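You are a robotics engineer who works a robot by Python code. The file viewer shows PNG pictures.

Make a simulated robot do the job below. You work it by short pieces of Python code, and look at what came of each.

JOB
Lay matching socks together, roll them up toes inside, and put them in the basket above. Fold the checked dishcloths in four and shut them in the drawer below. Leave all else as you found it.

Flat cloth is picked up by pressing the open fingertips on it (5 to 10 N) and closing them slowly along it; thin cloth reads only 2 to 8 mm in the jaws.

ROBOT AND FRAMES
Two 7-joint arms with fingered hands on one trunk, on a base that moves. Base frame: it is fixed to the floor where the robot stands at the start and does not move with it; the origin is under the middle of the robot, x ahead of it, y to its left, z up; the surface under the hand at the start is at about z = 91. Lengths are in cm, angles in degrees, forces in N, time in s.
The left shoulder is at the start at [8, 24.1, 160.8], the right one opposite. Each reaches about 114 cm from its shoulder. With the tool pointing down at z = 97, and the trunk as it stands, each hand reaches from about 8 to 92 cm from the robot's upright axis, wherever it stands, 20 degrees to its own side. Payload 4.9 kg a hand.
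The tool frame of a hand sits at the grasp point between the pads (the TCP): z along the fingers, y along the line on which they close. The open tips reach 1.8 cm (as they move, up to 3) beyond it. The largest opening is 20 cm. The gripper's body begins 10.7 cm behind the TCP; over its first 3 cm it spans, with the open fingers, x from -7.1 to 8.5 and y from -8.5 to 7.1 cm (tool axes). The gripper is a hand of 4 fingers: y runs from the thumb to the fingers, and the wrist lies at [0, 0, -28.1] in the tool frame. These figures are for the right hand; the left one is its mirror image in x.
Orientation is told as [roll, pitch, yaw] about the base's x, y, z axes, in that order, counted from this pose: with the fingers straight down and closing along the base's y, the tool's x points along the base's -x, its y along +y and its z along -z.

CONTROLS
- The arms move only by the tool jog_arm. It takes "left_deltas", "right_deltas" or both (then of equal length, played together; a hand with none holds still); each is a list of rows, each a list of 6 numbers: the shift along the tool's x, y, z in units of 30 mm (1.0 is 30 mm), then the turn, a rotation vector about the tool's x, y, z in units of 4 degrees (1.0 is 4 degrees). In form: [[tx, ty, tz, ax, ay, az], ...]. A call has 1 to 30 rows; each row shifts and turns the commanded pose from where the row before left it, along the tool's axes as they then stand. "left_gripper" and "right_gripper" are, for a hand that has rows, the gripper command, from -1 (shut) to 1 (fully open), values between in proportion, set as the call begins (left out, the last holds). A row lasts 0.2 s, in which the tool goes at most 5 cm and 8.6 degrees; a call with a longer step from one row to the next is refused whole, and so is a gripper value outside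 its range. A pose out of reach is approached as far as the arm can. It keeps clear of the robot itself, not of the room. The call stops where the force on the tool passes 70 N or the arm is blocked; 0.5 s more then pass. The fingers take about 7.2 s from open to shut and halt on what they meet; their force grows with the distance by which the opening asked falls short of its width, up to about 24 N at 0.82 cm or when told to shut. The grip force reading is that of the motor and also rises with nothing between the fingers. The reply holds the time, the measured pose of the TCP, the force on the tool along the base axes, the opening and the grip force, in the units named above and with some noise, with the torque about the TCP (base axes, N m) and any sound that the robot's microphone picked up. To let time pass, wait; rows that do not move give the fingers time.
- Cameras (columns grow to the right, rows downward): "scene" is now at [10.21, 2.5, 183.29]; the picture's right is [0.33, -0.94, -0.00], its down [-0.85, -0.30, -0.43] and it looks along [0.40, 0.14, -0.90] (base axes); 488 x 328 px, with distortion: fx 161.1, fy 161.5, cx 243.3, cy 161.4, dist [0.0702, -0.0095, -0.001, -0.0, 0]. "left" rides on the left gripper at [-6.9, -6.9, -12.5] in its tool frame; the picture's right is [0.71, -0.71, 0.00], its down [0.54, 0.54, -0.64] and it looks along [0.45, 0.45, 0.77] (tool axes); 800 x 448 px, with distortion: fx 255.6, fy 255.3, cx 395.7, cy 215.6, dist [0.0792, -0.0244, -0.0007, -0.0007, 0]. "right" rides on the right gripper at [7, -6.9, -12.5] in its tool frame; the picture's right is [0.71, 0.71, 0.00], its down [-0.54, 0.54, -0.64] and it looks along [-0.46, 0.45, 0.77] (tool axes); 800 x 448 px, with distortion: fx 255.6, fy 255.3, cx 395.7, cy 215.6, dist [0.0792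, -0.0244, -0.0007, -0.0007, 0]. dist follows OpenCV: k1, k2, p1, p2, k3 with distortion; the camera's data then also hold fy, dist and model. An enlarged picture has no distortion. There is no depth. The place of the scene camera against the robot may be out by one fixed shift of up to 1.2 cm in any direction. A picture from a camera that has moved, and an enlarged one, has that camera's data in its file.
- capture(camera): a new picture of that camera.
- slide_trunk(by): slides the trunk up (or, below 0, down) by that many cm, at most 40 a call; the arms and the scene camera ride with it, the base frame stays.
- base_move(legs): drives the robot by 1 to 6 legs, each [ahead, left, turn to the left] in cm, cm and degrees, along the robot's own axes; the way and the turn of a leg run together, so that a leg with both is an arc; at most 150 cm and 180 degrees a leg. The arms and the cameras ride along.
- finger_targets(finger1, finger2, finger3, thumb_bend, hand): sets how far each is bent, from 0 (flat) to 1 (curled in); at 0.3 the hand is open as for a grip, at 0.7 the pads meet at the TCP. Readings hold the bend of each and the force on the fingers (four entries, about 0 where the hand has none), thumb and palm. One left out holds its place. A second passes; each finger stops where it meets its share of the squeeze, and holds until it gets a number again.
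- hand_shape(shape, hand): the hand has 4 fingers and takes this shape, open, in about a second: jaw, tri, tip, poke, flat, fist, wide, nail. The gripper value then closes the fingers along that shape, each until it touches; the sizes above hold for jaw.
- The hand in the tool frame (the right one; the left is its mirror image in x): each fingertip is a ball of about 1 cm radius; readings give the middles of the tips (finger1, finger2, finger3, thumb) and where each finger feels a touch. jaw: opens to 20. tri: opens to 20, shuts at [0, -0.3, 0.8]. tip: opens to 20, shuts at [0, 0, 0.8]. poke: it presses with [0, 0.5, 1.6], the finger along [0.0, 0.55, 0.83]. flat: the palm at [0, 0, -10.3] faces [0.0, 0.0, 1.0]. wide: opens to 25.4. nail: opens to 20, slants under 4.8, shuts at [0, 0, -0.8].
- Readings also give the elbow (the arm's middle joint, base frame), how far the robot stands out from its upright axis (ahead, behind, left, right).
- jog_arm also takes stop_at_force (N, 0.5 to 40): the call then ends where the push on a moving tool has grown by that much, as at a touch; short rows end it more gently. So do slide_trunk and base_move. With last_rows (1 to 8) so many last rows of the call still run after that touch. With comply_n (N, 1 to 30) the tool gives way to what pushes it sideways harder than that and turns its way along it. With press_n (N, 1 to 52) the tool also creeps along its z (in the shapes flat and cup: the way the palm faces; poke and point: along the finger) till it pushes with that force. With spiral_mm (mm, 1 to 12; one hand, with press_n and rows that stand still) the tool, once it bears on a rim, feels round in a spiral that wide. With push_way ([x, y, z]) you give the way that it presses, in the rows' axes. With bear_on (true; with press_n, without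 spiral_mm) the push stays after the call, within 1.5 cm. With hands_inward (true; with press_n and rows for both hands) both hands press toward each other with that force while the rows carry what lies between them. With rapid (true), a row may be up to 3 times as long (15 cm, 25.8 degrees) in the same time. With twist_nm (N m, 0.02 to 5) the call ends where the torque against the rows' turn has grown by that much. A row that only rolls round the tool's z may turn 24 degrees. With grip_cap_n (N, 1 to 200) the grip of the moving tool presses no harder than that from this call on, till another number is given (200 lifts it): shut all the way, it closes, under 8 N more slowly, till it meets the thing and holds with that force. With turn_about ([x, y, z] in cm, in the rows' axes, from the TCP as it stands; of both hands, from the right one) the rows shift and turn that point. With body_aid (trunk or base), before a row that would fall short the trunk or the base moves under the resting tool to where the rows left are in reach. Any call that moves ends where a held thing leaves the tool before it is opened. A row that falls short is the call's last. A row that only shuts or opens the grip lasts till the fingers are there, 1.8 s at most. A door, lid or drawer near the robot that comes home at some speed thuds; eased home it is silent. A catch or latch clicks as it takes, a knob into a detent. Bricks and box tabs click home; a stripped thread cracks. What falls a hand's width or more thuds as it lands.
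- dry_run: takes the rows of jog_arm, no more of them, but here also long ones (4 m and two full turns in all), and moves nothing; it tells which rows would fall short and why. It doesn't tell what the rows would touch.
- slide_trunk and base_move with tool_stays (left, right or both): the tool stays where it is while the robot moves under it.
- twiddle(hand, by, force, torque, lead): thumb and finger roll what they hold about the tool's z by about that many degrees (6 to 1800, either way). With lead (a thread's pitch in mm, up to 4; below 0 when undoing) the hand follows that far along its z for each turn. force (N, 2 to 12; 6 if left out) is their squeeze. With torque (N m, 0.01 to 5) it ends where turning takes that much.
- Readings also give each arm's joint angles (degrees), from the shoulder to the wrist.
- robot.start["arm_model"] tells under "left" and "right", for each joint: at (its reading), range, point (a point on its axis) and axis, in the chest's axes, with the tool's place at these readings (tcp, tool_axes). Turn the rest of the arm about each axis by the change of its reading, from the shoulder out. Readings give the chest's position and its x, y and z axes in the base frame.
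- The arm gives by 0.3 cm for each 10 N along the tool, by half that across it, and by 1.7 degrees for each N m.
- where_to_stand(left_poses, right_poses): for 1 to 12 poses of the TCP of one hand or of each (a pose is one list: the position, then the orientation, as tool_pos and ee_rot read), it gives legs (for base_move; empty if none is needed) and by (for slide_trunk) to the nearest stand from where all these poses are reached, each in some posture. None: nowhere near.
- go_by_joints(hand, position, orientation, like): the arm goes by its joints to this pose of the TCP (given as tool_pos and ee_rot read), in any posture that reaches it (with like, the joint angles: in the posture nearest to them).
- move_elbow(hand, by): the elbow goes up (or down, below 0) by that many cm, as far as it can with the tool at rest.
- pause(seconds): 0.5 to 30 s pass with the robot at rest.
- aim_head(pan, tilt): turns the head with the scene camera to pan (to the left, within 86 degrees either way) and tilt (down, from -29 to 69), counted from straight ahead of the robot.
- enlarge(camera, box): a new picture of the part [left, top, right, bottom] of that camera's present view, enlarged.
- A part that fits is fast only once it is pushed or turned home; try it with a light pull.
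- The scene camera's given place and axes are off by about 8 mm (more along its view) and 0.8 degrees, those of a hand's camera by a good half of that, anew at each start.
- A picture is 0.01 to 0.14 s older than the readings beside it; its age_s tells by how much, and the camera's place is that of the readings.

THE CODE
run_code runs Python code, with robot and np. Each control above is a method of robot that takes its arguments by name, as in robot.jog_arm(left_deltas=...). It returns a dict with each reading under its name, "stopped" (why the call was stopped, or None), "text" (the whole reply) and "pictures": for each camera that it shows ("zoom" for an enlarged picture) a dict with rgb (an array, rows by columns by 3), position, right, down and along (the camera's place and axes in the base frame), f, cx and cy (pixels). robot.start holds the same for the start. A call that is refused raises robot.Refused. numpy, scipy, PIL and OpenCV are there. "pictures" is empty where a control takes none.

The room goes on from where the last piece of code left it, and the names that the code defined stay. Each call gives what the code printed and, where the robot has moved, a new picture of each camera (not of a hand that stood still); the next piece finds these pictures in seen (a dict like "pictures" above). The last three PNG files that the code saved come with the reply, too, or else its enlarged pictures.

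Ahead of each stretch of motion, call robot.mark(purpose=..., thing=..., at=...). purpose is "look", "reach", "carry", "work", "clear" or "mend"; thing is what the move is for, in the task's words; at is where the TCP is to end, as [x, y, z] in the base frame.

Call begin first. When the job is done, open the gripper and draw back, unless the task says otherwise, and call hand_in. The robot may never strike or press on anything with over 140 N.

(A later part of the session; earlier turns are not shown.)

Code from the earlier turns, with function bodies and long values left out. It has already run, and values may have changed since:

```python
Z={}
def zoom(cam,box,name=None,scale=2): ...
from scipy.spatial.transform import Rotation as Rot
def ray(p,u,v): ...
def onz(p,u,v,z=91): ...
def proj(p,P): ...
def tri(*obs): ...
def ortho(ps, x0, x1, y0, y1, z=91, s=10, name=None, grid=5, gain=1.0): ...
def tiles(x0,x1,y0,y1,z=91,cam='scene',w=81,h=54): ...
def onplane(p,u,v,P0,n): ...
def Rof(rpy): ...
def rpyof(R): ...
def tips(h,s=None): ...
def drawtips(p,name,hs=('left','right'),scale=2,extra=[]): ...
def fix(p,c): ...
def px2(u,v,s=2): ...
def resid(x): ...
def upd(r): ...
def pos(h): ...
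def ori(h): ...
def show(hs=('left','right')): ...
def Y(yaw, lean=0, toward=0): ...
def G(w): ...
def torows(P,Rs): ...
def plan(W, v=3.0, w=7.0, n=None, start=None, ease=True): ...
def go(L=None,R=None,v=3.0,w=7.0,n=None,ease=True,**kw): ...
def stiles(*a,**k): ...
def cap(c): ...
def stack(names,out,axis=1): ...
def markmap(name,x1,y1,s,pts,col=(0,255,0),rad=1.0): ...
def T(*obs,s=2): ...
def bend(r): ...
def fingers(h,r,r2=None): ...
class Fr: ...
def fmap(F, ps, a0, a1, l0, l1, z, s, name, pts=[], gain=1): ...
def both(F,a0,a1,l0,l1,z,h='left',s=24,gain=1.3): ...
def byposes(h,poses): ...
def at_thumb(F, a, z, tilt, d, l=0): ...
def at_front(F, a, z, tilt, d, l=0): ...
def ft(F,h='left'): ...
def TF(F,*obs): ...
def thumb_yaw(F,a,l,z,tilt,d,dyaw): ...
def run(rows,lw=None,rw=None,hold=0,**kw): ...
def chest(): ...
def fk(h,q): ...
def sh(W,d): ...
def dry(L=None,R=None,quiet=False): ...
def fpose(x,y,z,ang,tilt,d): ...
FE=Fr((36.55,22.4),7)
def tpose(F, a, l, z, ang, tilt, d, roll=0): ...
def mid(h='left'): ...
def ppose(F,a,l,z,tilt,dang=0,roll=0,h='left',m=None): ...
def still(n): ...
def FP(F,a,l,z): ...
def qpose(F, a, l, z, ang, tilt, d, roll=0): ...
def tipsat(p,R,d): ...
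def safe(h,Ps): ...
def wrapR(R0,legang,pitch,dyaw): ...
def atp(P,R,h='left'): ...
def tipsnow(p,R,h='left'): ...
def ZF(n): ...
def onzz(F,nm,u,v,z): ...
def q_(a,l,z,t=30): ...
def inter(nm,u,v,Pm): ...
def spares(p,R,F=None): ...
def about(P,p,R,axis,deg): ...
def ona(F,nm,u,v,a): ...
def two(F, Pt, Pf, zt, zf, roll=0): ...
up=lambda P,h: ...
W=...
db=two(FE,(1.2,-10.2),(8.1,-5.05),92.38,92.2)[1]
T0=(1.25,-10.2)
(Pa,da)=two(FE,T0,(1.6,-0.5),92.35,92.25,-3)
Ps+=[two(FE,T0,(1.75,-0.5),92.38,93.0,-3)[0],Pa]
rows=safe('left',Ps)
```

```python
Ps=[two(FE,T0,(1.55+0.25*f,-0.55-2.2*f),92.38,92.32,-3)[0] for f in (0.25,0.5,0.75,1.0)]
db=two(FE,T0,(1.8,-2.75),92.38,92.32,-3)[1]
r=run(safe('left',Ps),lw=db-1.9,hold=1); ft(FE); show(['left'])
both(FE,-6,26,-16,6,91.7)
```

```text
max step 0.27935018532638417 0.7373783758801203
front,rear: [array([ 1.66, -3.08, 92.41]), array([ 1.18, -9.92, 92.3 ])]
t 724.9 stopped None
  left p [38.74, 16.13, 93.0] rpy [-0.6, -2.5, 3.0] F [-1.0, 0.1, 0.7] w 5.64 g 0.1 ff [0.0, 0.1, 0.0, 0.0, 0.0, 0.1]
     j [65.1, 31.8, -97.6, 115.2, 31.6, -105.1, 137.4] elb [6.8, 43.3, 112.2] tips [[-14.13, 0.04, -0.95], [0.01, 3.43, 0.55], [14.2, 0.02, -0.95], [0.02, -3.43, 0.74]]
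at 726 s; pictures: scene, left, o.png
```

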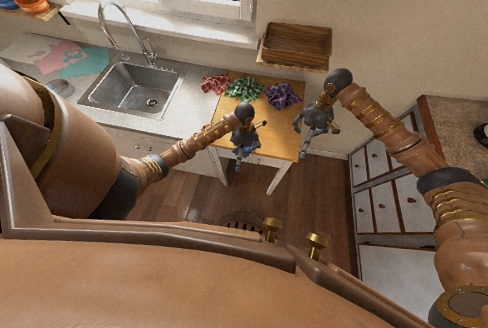

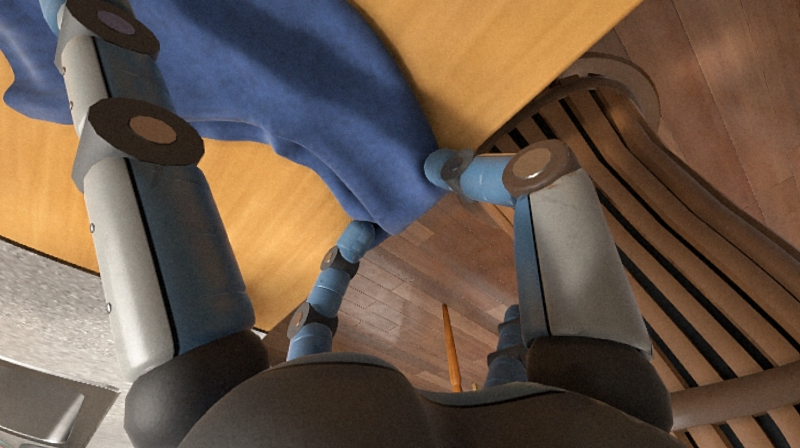

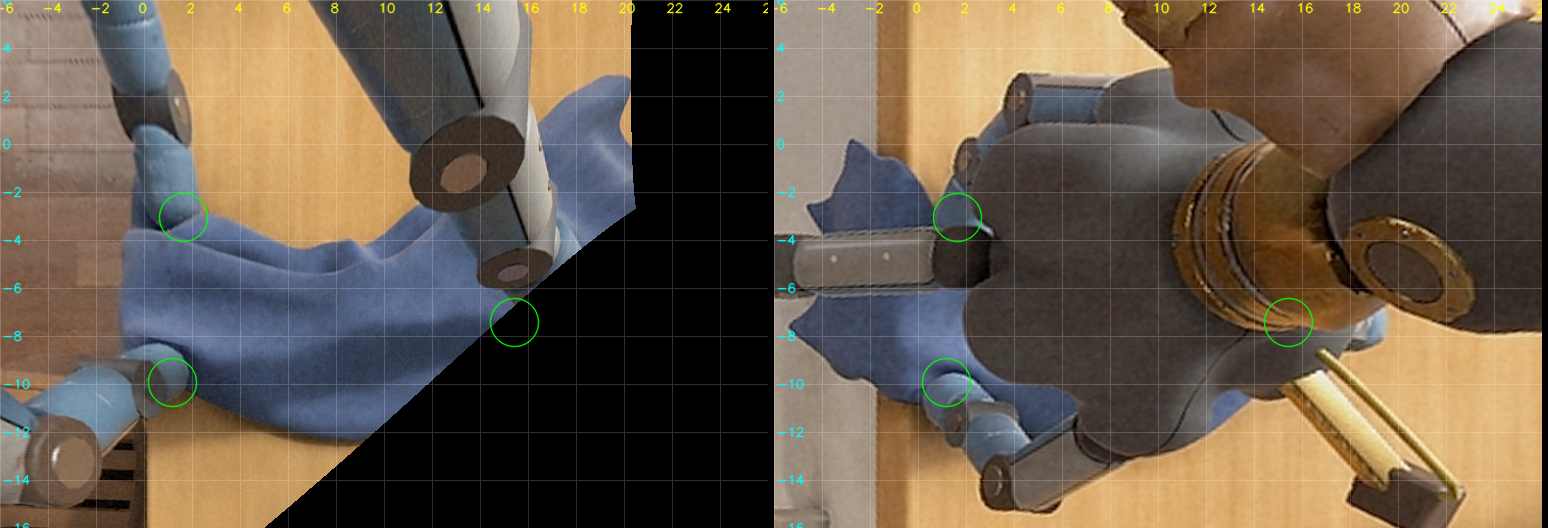

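```python
p_,R_=pos('left'),ori('left')
Rz=lambda dg: Rot.from_rotvec([0,0,np.radians(dg)]).as_matrix()
Ps=[(p_-0.3*FE.u-0.5*FE.v-[0,0,0.08],Rz(2)@R_),(p_-0.6*FE.u-1.1*FE.v-[0,0,0.08],Rz(4)@R_),(p_-0.85*FE.u-1.7*FE.v-[0,0,0.08],Rz(5)@R_)]
r=run(safe('left',Ps)); ft(FE)
p_,R_=pos('left'),ori('left')
r=run(safe('left',[(p_+[0,0,0.9],R_),(p_+[0,0,2.2],Rz(-6)@R_),(p_+[0,0,3.0]-0.5*FE.u,Rz(-14)@R_),(p_+[0,0,3.3]-1.0*FE.u,Rz(-22)@R_)]),lw=6.5)
both(FE,-6,26,-16,6,91.7)
zoom('scene',[232,141,256,161],'c',2)
```

```text
max step 0.6708203932499375 2.0000000000000004
front,rear: [array([ 0.68, -4.15, 92.26]), array([  0.73, -11.94,  92.32])]
max step 1.2999999999999974 8.000000000000002
at 728 s; pictures: scene, left, o.png, c.png
```

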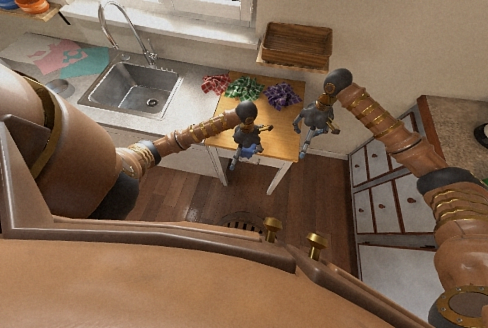

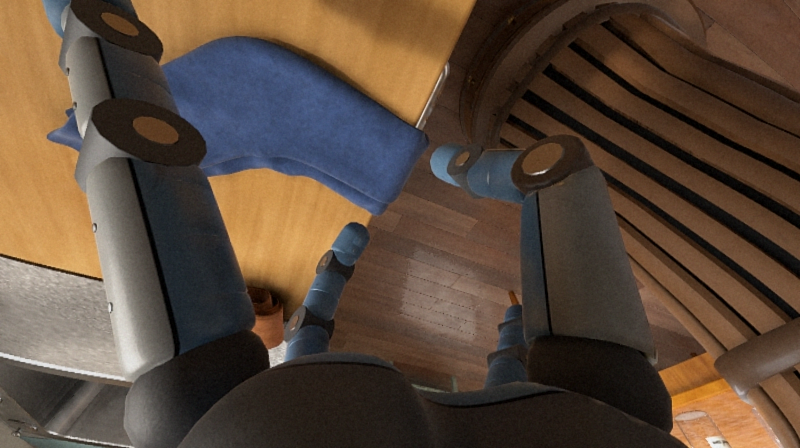

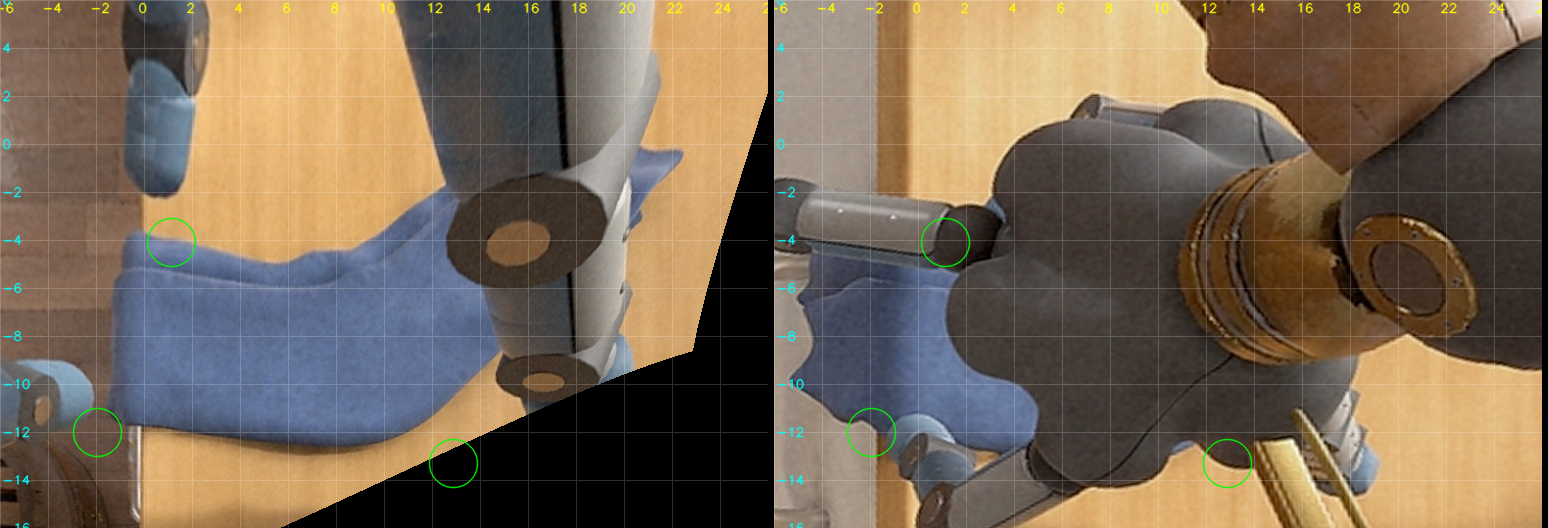

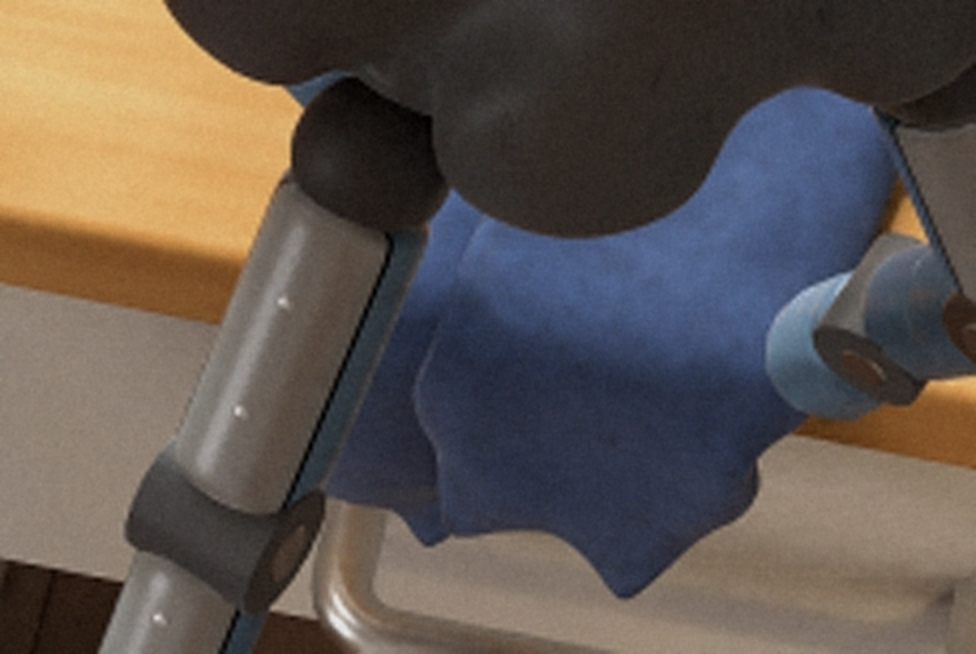

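```python
hB=-3
W=[qpose(FE,1.5,-6.5,97.3,45,-8,9.6,0),qpose(FE,1.0,-8.0,97.3,12,-28,10.8,5),qpose(FE,1.3,-8.2,95.0,hB,-37,10.9,7),qpose(FE,1.4,-8.2,93.2,hB,-37,10.9,7),qpose(FE,1.4,-8.2,92.1,hB,-37,10.9,7)]
Wd=[qpose(FE,3.3,-8.4,92.08,hB,-38.5,10.9,8),qpose(FE,5.1,-8.6,92.08,hB,-40.5,10.9,9)]
for w in W[1:]+Wd: print(spares(*w),np.round(FE.of(w[0]+w[1]@np.array([0,-5.45,0.8])),1))
if dry(L=W+Wd):
    robot.mark(purpose='reach',thing='blue socks',at=list(W[-1][0]))
    r=go(L=W,v=1.7,w=7.5,lw=9.0,hold=1); ft(FE); show(['left'])
    zoom('left',[290,60,530,290],'c',2)
```

```text
[array([ -3.5, -22.9,  95.3]), array([-6. ,  6. , 97.9])] [-8.6 -8.4 92.2]
[array([ -6.7, -21.3,  91.6]), array([-1.7,  7.2, 95.2])] [-7.1 -5.9 88.5]
[array([ -6.6, -21.3,  89.8]), array([-1.6,  7.2, 93.4])] [-7.  -5.9 86.7]
[array([ -6.6, -21.3,  88.7]), array([-1.6,  7.2, 92.3])] [-7.  -5.9 85.6]
[array([ -4.7, -21.4,  88.3]), array([ 0.4,  7. , 92.4])] [-4.9 -6.  85.4]
[array([ -2.8, -21.5,  87.9]), array([ 2.2,  6.9, 92.4])] [-2.9 -6.1 85.1]
every row is in reach
front,rear: [array([ 1.49, -8.21, 92.35]), array([-7.12, -6.  , 85.68])]
t 732.3 stopped None
  left p [34.1, 14.92, 89.65] rpy [36.9, 7.0, -92.7] F [-0.5, -1.3, 3.3] w 9.12 g 0.0 ff [0.0, 0.1, 0.0, 0.0, 0.1, 0.0]
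     j [46.5, 64.7, -141.9, 126.1, 0.5, -85.7, 104.1] elb [22.0, 50.6, 128.6] tips [[-14.39, 0.03, -1.15], [0.08, 5.58, 0.8], [14.57, -0.06, -1.4], [-0.01, -5.53, 0.85]]
at 732 s; pictures: scene, left, c.png
```

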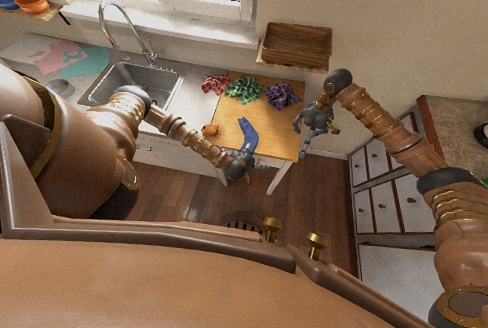

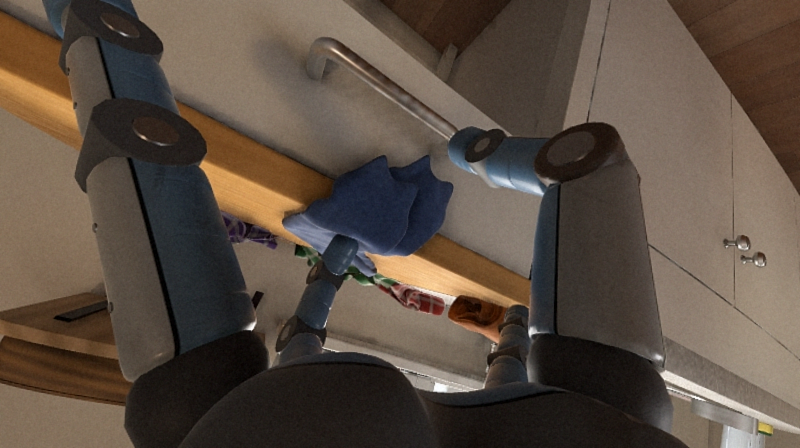

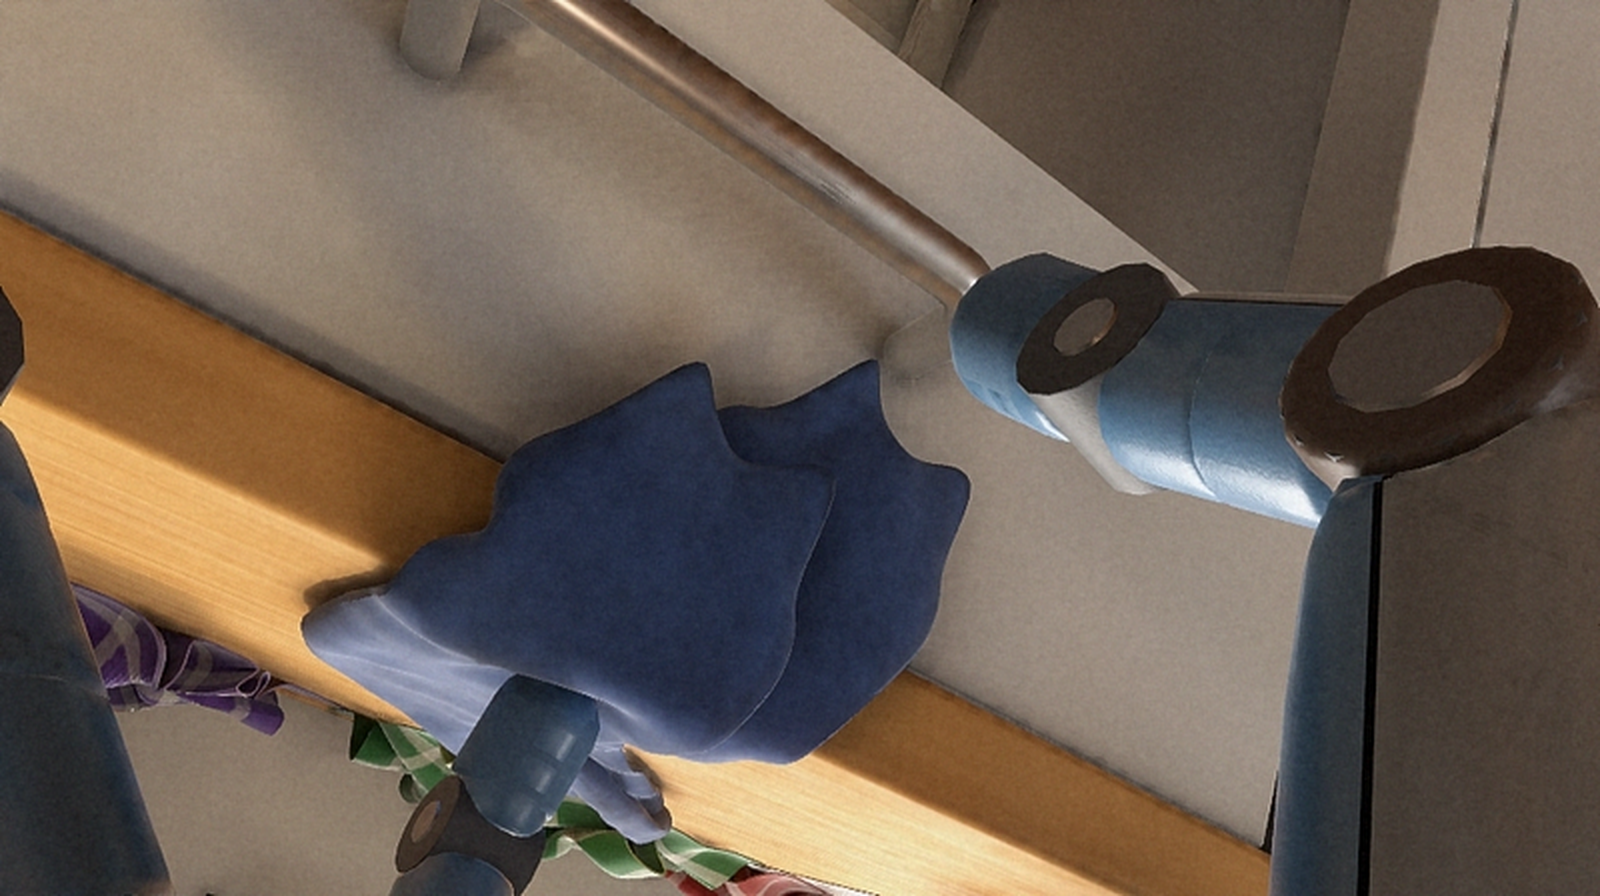

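```python
for nm,(u,v) in dict(L1=(872,362),L2=(965,478),U1=(700,365),U2=(828,470)).items():
    print(nm,[np.round(ona(FE,'c',u,v,a),1) for a in (-1,-2,-3,-4)])
Wd=[qpose(FE,1.5,-8.2,92.0,hB,-37,10.9,8),qpose(FE,2.5,-8.3,92.0,hB,-38,10.9,9),qpose(FE,3.8,-8.45,92.0,hB,-39.5,10.9,10),qpose(FE,4.8,-8.55,92.0,hB,-40.5,10.9,10.5)]
robot.mark(purpose='work',thing='blue socks',at=list(Wd[-1][0]))
r=run(safe('left',Wd),hold=1); ft(FE); show(['left'])
zoom('left',[290,60,530,290],'b',2)
fmap(FE,stiles(30,66,2,36),-6,26,-16,6,91.8,30,'o2',tips('left'),1.6)
```

```text
L1 [array([-1. , -5.2, 83.6]), array([-2. , -5.7, 84.3]), array([-3. , -6.1, 85. ]), array([-4. , -6.5, 85.6])]
L2 [array([-1. , -2.4, 84.8]), array([-2. , -3. , 85.4]), array([-3. , -3.6, 86. ]), array([-4. , -4.2, 86.6])]
U1 [array([-1. , -8.4, 85.7]), array([-2. , -8.7, 86.2]), array([-3. , -8.9, 86.7]), array([-4. , -9.2, 87.3])]
U2 [array([-1. , -5.3, 86.2]), array([-2. , -5.8, 86.7]), array([-3. , -6.2, 87.2]), array([-4. , -6.6, 87.7])]
max step 1.3917594068175905 1.8027597963376387
front,rear: [array([ 4.89, -8.59, 92.3 ]), array([-3.15, -5.86, 85.06])]
t 734.0 stopped None
  left p [37.7, 15.27, 89.27] rpy [41.1, 10.2, -92.9] F [-3.0, -1.9, 7.3] w 9.04 g 0.0 ff [0.1, 0.0, 0.0, 0.0, 0.1, 0.0]
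     j [44.0, 64.8, -141.0, 122.0, -1.7, -86.2, 103.4] elb [23.2, 49.4, 128.6] tips [[-14.39, 0.03, -1.15], [-0.01, 5.63, 0.82], [14.57, -0.06, -1.4], [-0.01, -5.53, 0.85]]
at 734 s; pictures: scene, left, b.png, o2.png
```

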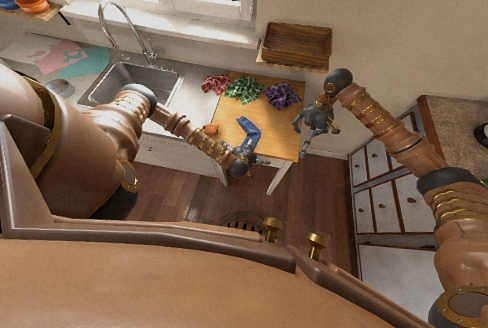

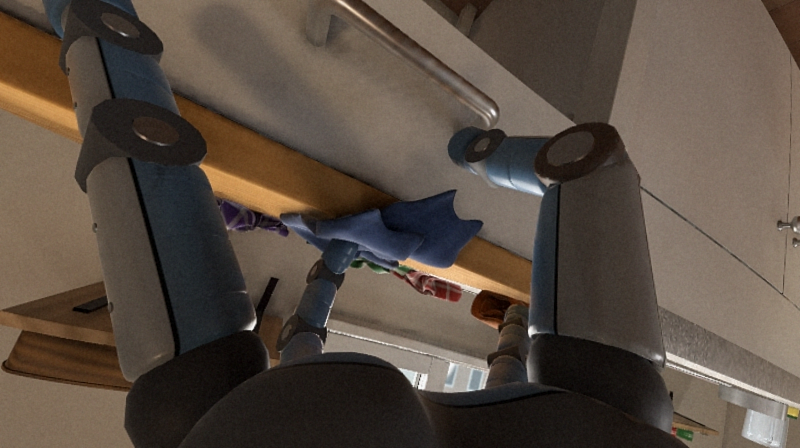

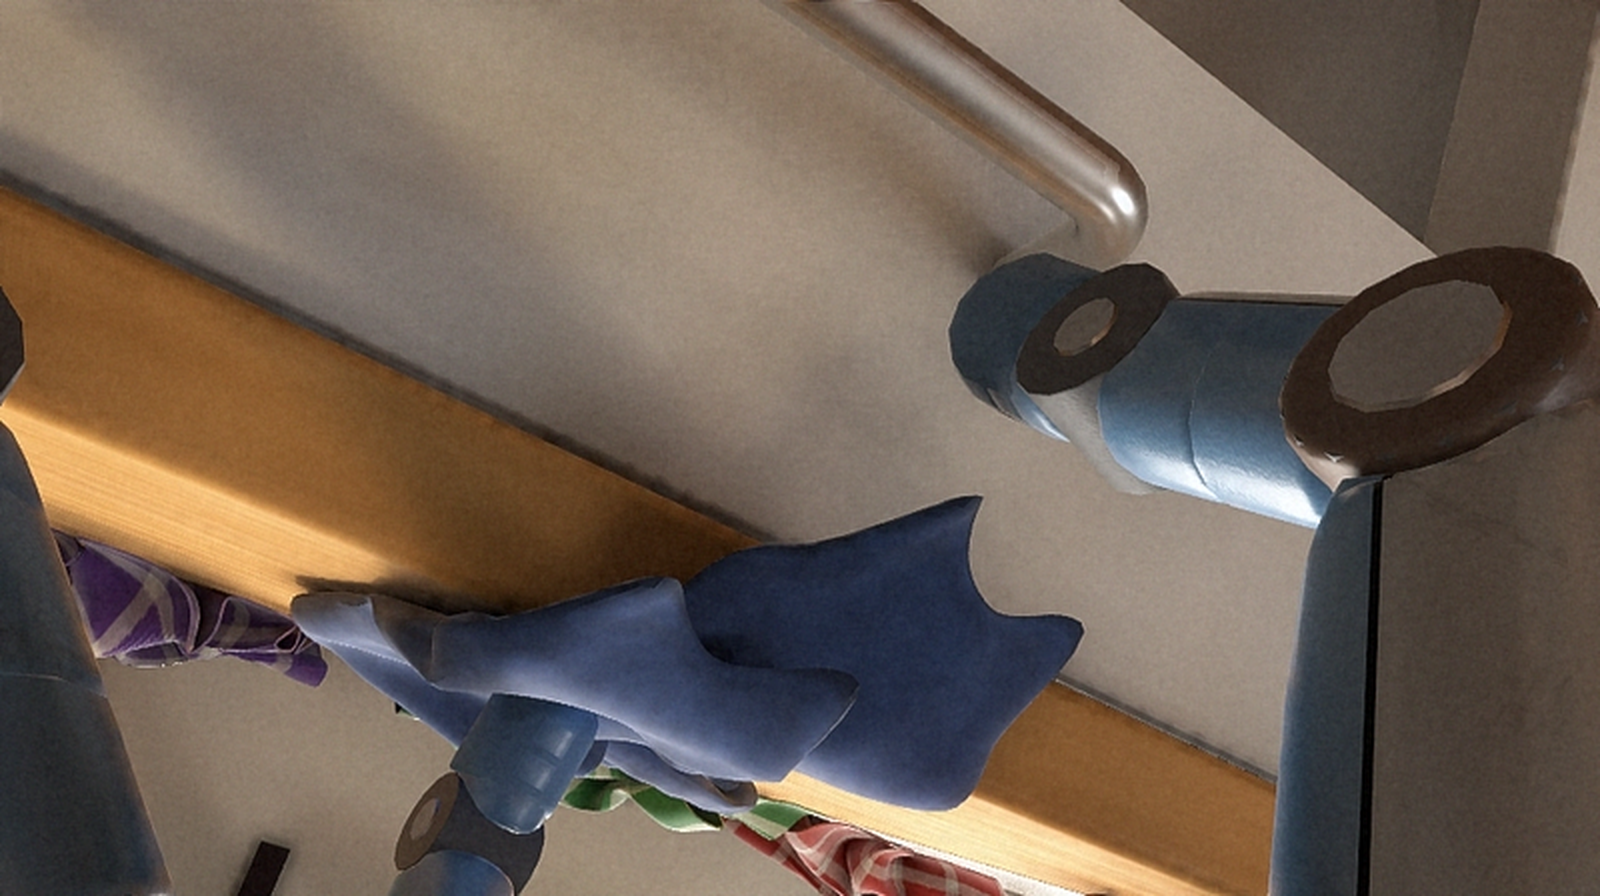

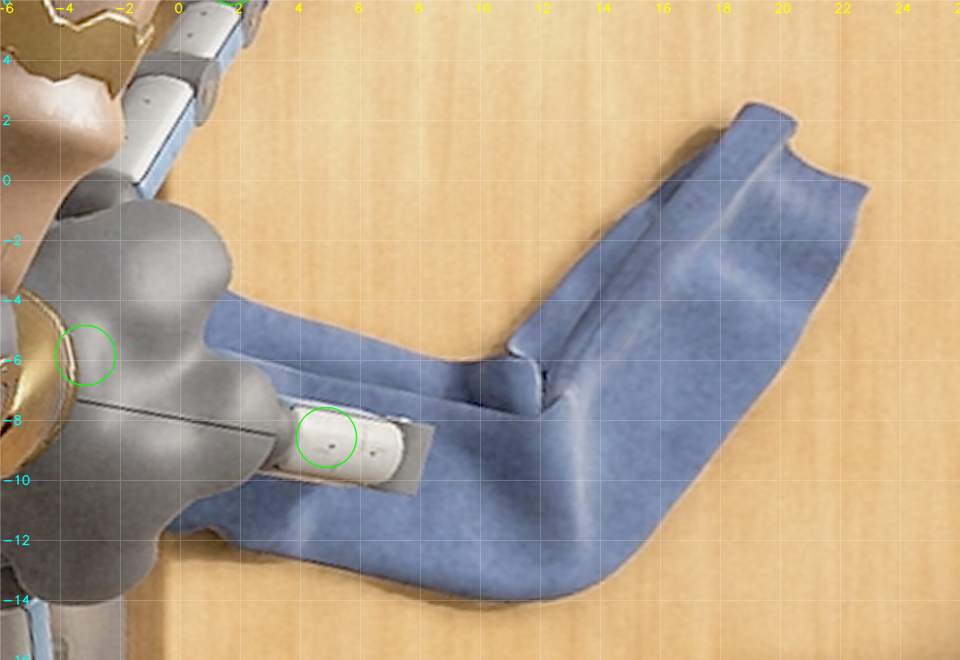

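```python
show(['left'])
print(ft(FE))
zoom('scene',[222,118,267,162],'a',2)
zoom('left',[290,60,530,290],'b',2)
```

```text
t 734.0 stopped None
  left p [37.7, 15.27, 89.27] rpy [41.1, 10.2, -92.9] F [-3.0, -1.9, 7.3] w 9.04 g 0.0 ff [0.1, 0.0, 0.0, 0.0, 0.1, 0.0]
     j [44.0, 64.8, -141.0, 122.0, -1.7, -86.2, 103.4] elb [23.2, 49.4, 128.6] tips [[-14.39, 0.03, -1.15], [-0.01, 5.63, 0.82], [14.57, -0.06, -1.4], [-0.01, -5.53, 0.85]]
front,rear: [array([ 4.89, -8.59, 92.3 ]), array([-3.15, -5.86, 85.06])]
None
at 734 s; pictures: a.png, b.png
```

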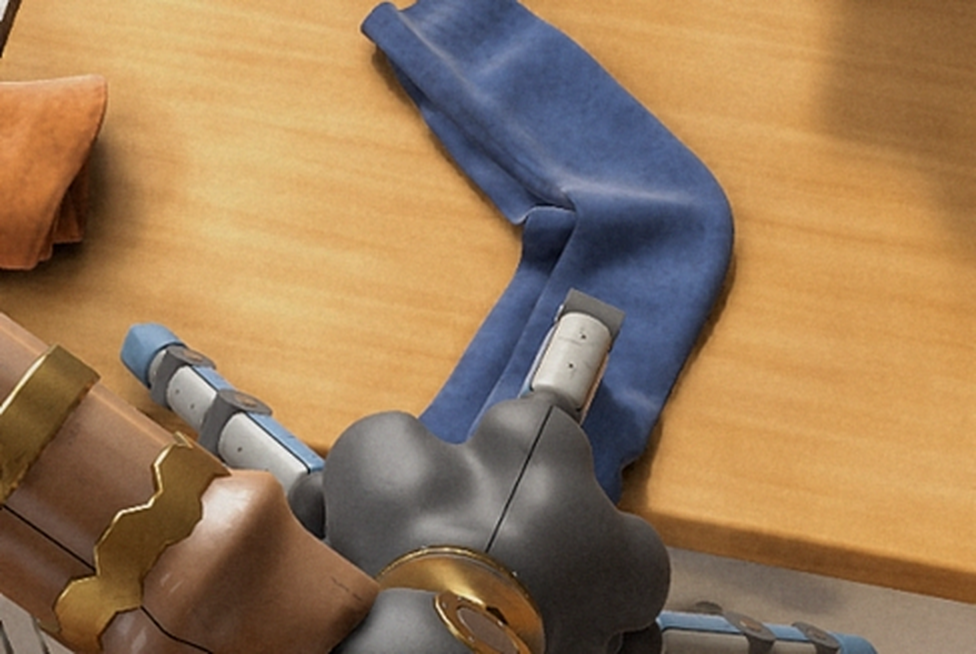

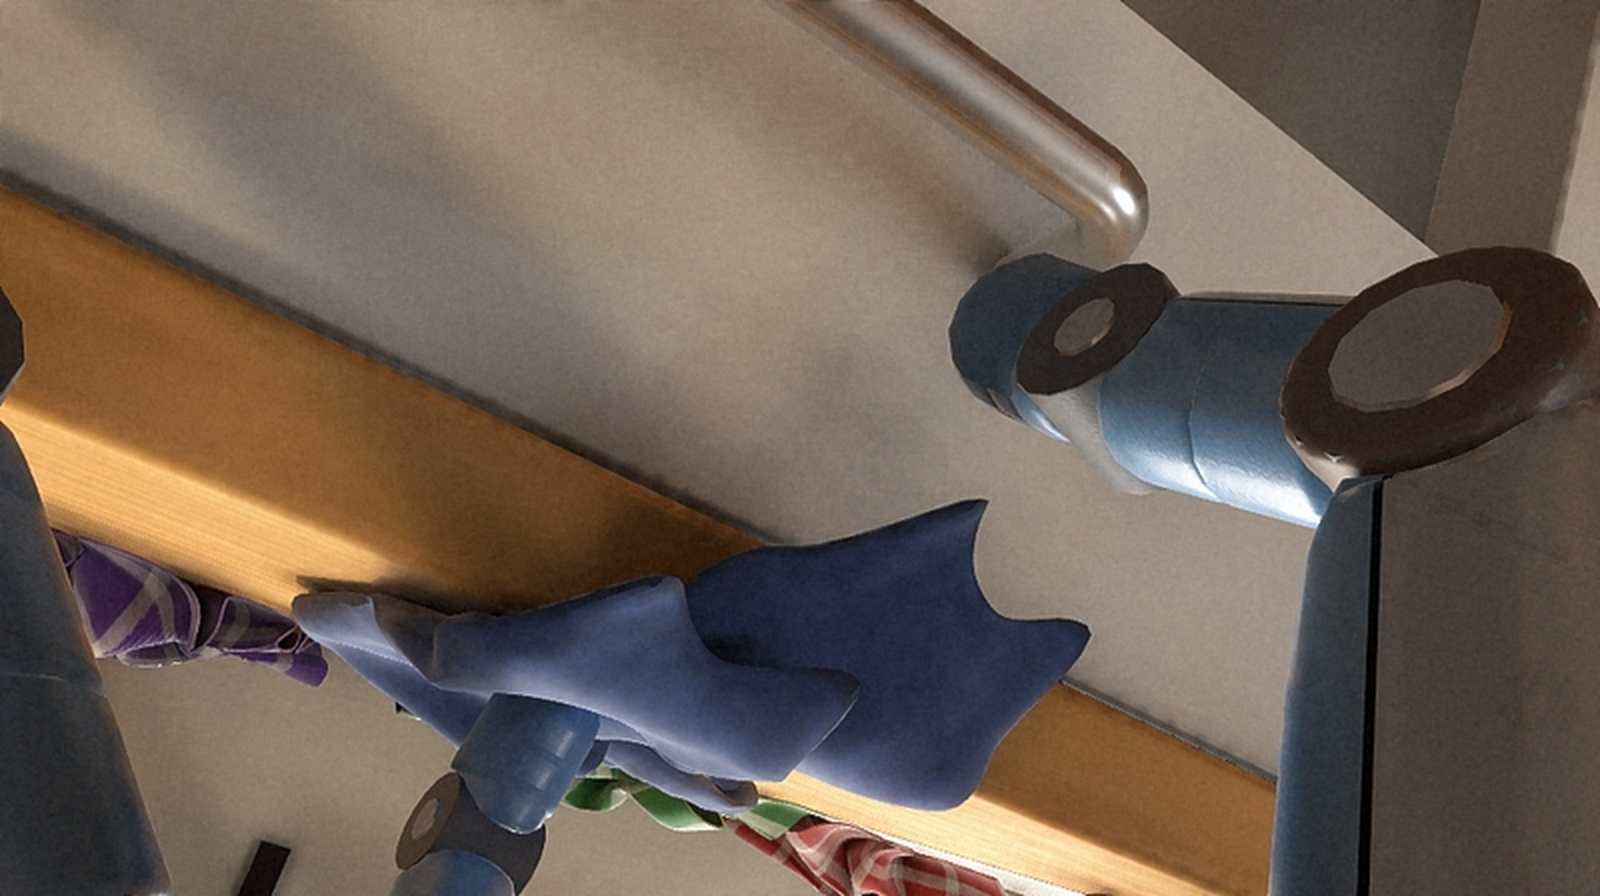

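```python
for nm,(u,v) in dict(L1=(980,500),L2=(1088,625),L3=(960,805),Lr=(745,548),U1=(675,580),U2=(858,682),U3=(785,778),Ur=(295,600)).items():
    print(nm,[np.round(ona(FE,'b',u,v,a),1).tolist() for a in (-1,-2,-3,-4)])
p=cap('right')
from PIL import Image
Image.fromarray(p['rgb']).resize((1600,896)).save('r.png')
```

```text
L1 [[-1.0, -4.3, 86.9], [-2.0, -4.9, 87.3], [-3.0, -5.5, 87.8], [-4.0, -6.1, 88.2]]
L2 [[-1.0, -1.6, 88.0], [-2.0, -2.4, 88.3], [-3.0, -3.2, 88.7], [-4.0, -4.0, 89.1]]
L3 [[-1.0, -3.0, 91.5], [-2.0, -3.7, 91.6], [-3.0, -4.4, 91.7], [-4.0, -5.1, 91.8]]
Lr [[-1.0, -7.8, 89.3], [-2.0, -8.1, 89.5], [-3.0, -8.5, 89.8], [-4.0, -8.8, 90.1]]
U1 [[-1.0, -8.6, 90.1], [-2.0, -8.9, 90.3], [-3.0, -9.1, 90.5], [-4.0, -9.4, 90.7]]
U2 [[-1.0, -5.4, 90.4], [-2.0, -5.9, 90.6], [-3.0, -6.4, 90.8], [-4.0, -7.0, 90.9]]
U3 [[-1.0, -6.0, 92.1], [-2.0, -6.5, 92.2], [-3.0, -7.0, 92.2], [-4.0, -7.4, 92.3]]
Ur [[-1.0, -12.9, 92.2], [-2.0, -12.9, 92.2], [-3.0, -12.8, 92.3], [-4.0, -12.8, 92.3]]
at 734 s; pictures: r.png
```

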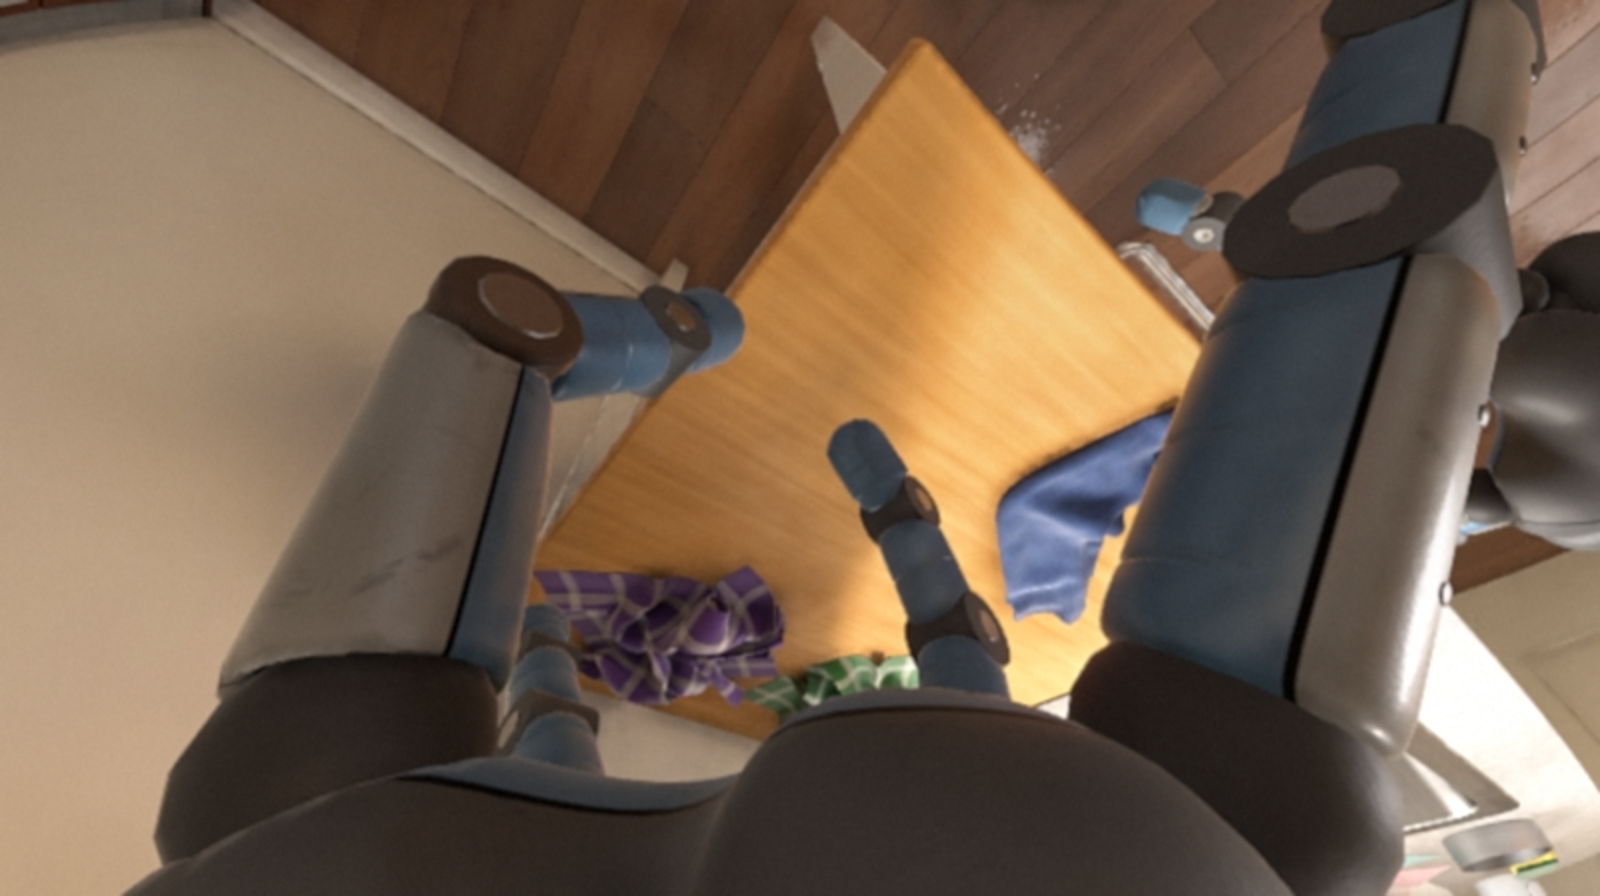

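```python
from scipy.optimize import least_squares
def pinpose(F,Pf,Pt,roll):
    # pose with front finger at Pf=(a,l,z) and thumb at Pt=(a,l,z), given roll
    Pf=np.array(Pf,float);Pt=np.array(Pt,float); d=np.linalg.norm(Pf-Pt)
    def res(x):
        p,R=qpose(F,*Pf,x[0],x[1],d,roll); return F.of(p+R@np.array([0,-d/2,0.8]))-Pt
    s=least_squares(res,[0,-30]); return qpose(F,*Pf,s.x[0],s.x[1],d,roll),d,s.x
def alongd(Pf,path,ds):
    path=np.array(path,float); t=np.linspace(0,len(path)-1,400)
    Q=np.c_[[np.interp(t,np.arange(len(path)),path[:,i]) for i in range(3)]].T
    D=np.linalg.norm(Q-np.array(Pf),axis=1)
    return [Q[np.argmin(abs(D-d))] for d in ds]
Pf=(4.89,-8.59,92.3)
path=[(-3.15,-5.86,85.06),(-2,-5.3,85.5),(-0.95,-5.0,86.3),(-1.1,-5.1,87.5),(-1.15,-5.6,89),(-1.15,-6.3,90.5)]
ds=[10.6,10.05,9.5,8.95,8.4,7.85,7.4,7.4]
Ts=alongd(Pf,path,ds); rolls=[12,13.5,15,15,14,12,10,10]
Ps=[]
for t,ro in zip(Ts,rolls):
    ps,d,x=pinpose(FE,Pf,t,ro); Ps.append(ps); print(np.round(t,2),round(d,2),np.round(x,1),[np.round(FE.of(s),1).tolist() for s in spares(*ps)])
rows=safe('left',Ps)
r=robot.dry_run(left_deltas=rows['left']); print(r['text'][:600])
```

```text
[-2.47 -5.53 85.32] 10.6 [ -4.8 -42.3] [[-44.8, -38.3, 87.3], [-35.5, -11.3, 93.4]]
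[-1.84 -5.25 85.62] 10.05 [ -7.  -43.1] [[-44.9, -37.9, 87.0], [-34.7, -11.4, 93.9]]
[-1.33 -5.11 86.01] 9.5 [ -8.6 -43.2] [[-45.0, -37.6, 86.9], [-34.1, -11.6, 94.4]]
[-0.98 -5.02 86.56] 8.95 [-11.4 -41.6] [[-45.3, -37.3, 87.2], [-33.3, -11.8, 94.7]]
[-1.1  -5.12 87.55] 8.4 [-13.3 -35.7] [[-45.7, -37.2, 88.0], [-32.8, -12.0, 95.1]]
[-1.13 -5.4  88.39] 7.85 [-13.9 -30.6] [[-45.8, -37.4, 89.1], [-32.4, -12.1, 95.2]]
[-1.15 -5.68 89.17] 7.4 [-14.  -25.5] [[-45.7, -37.6, 90.1], [-32.2, -12.3, 95.1]]
[-1.15 -5.68 89.17] 7.4 [-14.  -25.5] [[-45.7, -37.6, 90.1], [-32.2, -12.3, 95.1]]
max step 0.5487895922410791 5.824306302476332
every row is in reach
left fingertips at the last pose, as now bent (base frame): [[34.9, 1.8, 89.6], [44.2, 14.0, 92.6], [41.9, 29.4, 94.9], [34.5, 17.3, 88.1]]
at 734 s; pictures: scene
```

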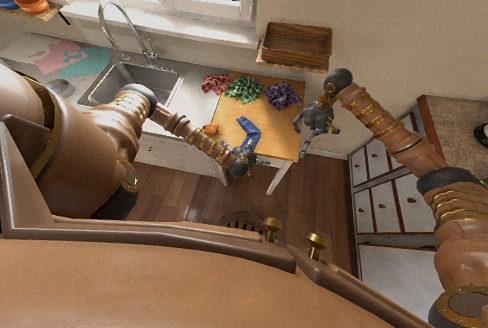

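```python
robot.mark(purpose='work',thing='blue socks: lift the toes for the first turn',at=Ps[-1][0].round(1).tolist())
r=run(rows,lw=5.35)
show(['left']); print(ft(FE))
zoom('scene',[222,118,267,162],'a',2)
zoom('left',[290,60,530,290],'b',2)
```

```text
t 736.3 stopped None
  left p [38.97, 15.54, 91.34] rpy [25.2, 10.2, -104.4] F [-1.2, -3.4, 4.3] w 6.1 g 5.2 ff [0.0, 0.0, 0.1, 0.0, 1.6, 0.0]
     j [42.2, 75.4, -134.5, 123.5, 22.0, -73.3, 90.2] elb [26.8, 50.5, 136.5] tips [[-13.65, -0.01, -0.49], [0.22, 3.99, 0.73], [13.87, -0.03, -0.58], [0.0, -3.41, 0.69]]
front,rear: [array([ 5.23, -8.5 , 92.4 ]), array([-0.9 , -5.74, 89.3 ])]
None
at 736 s; pictures: scene, left, a.png, b.png
```

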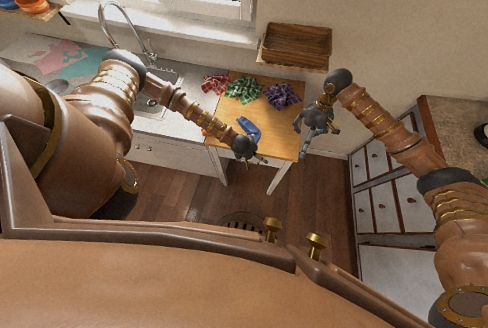

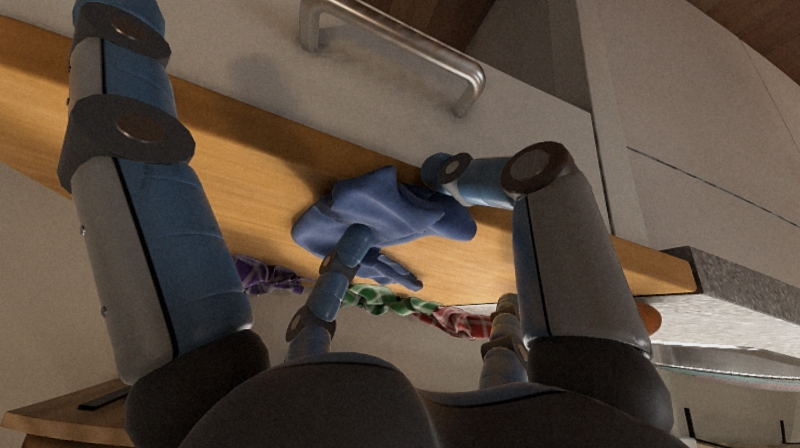

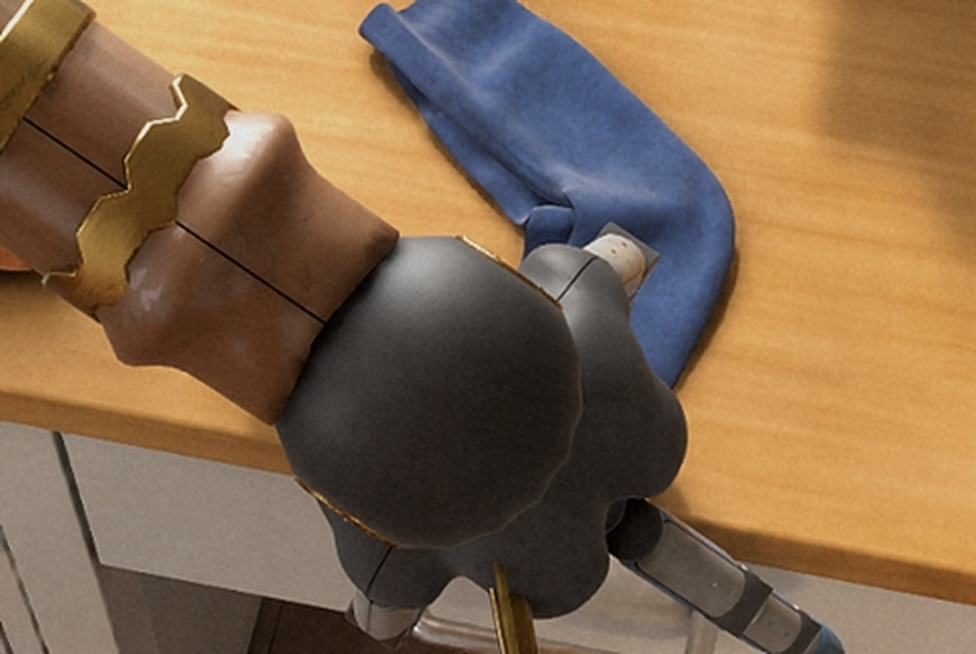

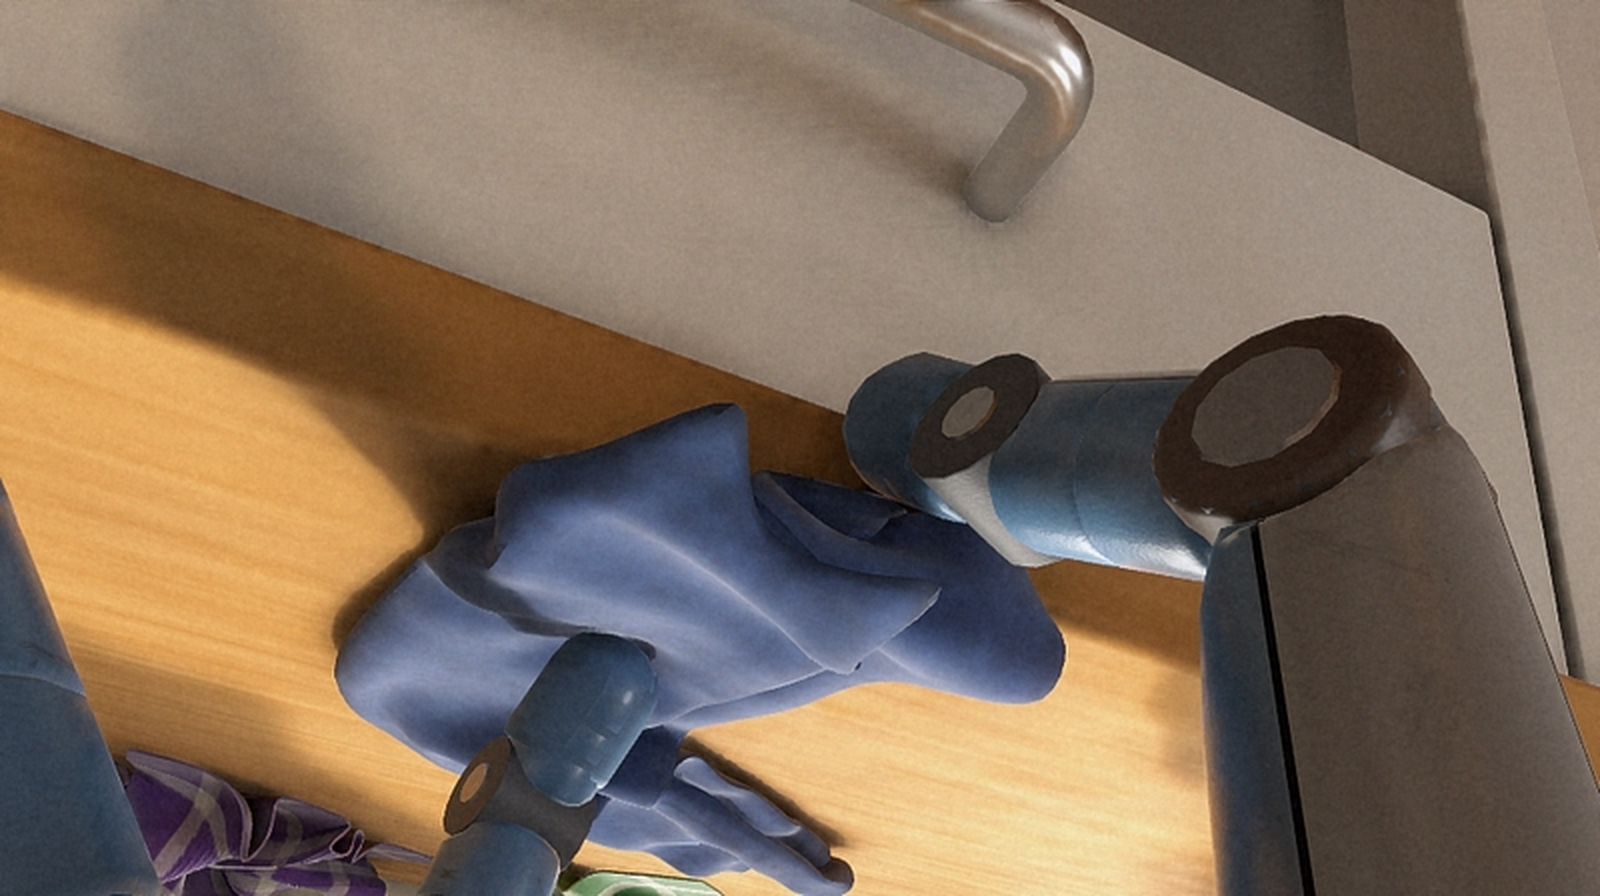

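```python
zoom('left',[380,140,490,250],'b',2)
for nm,(u,v) in dict().items(): pass
print(FE.of(np.array(Z['b']['position'])))
```

```text
[-12.29 -10.56  98.27]
at 736 s; pictures: b.png
```

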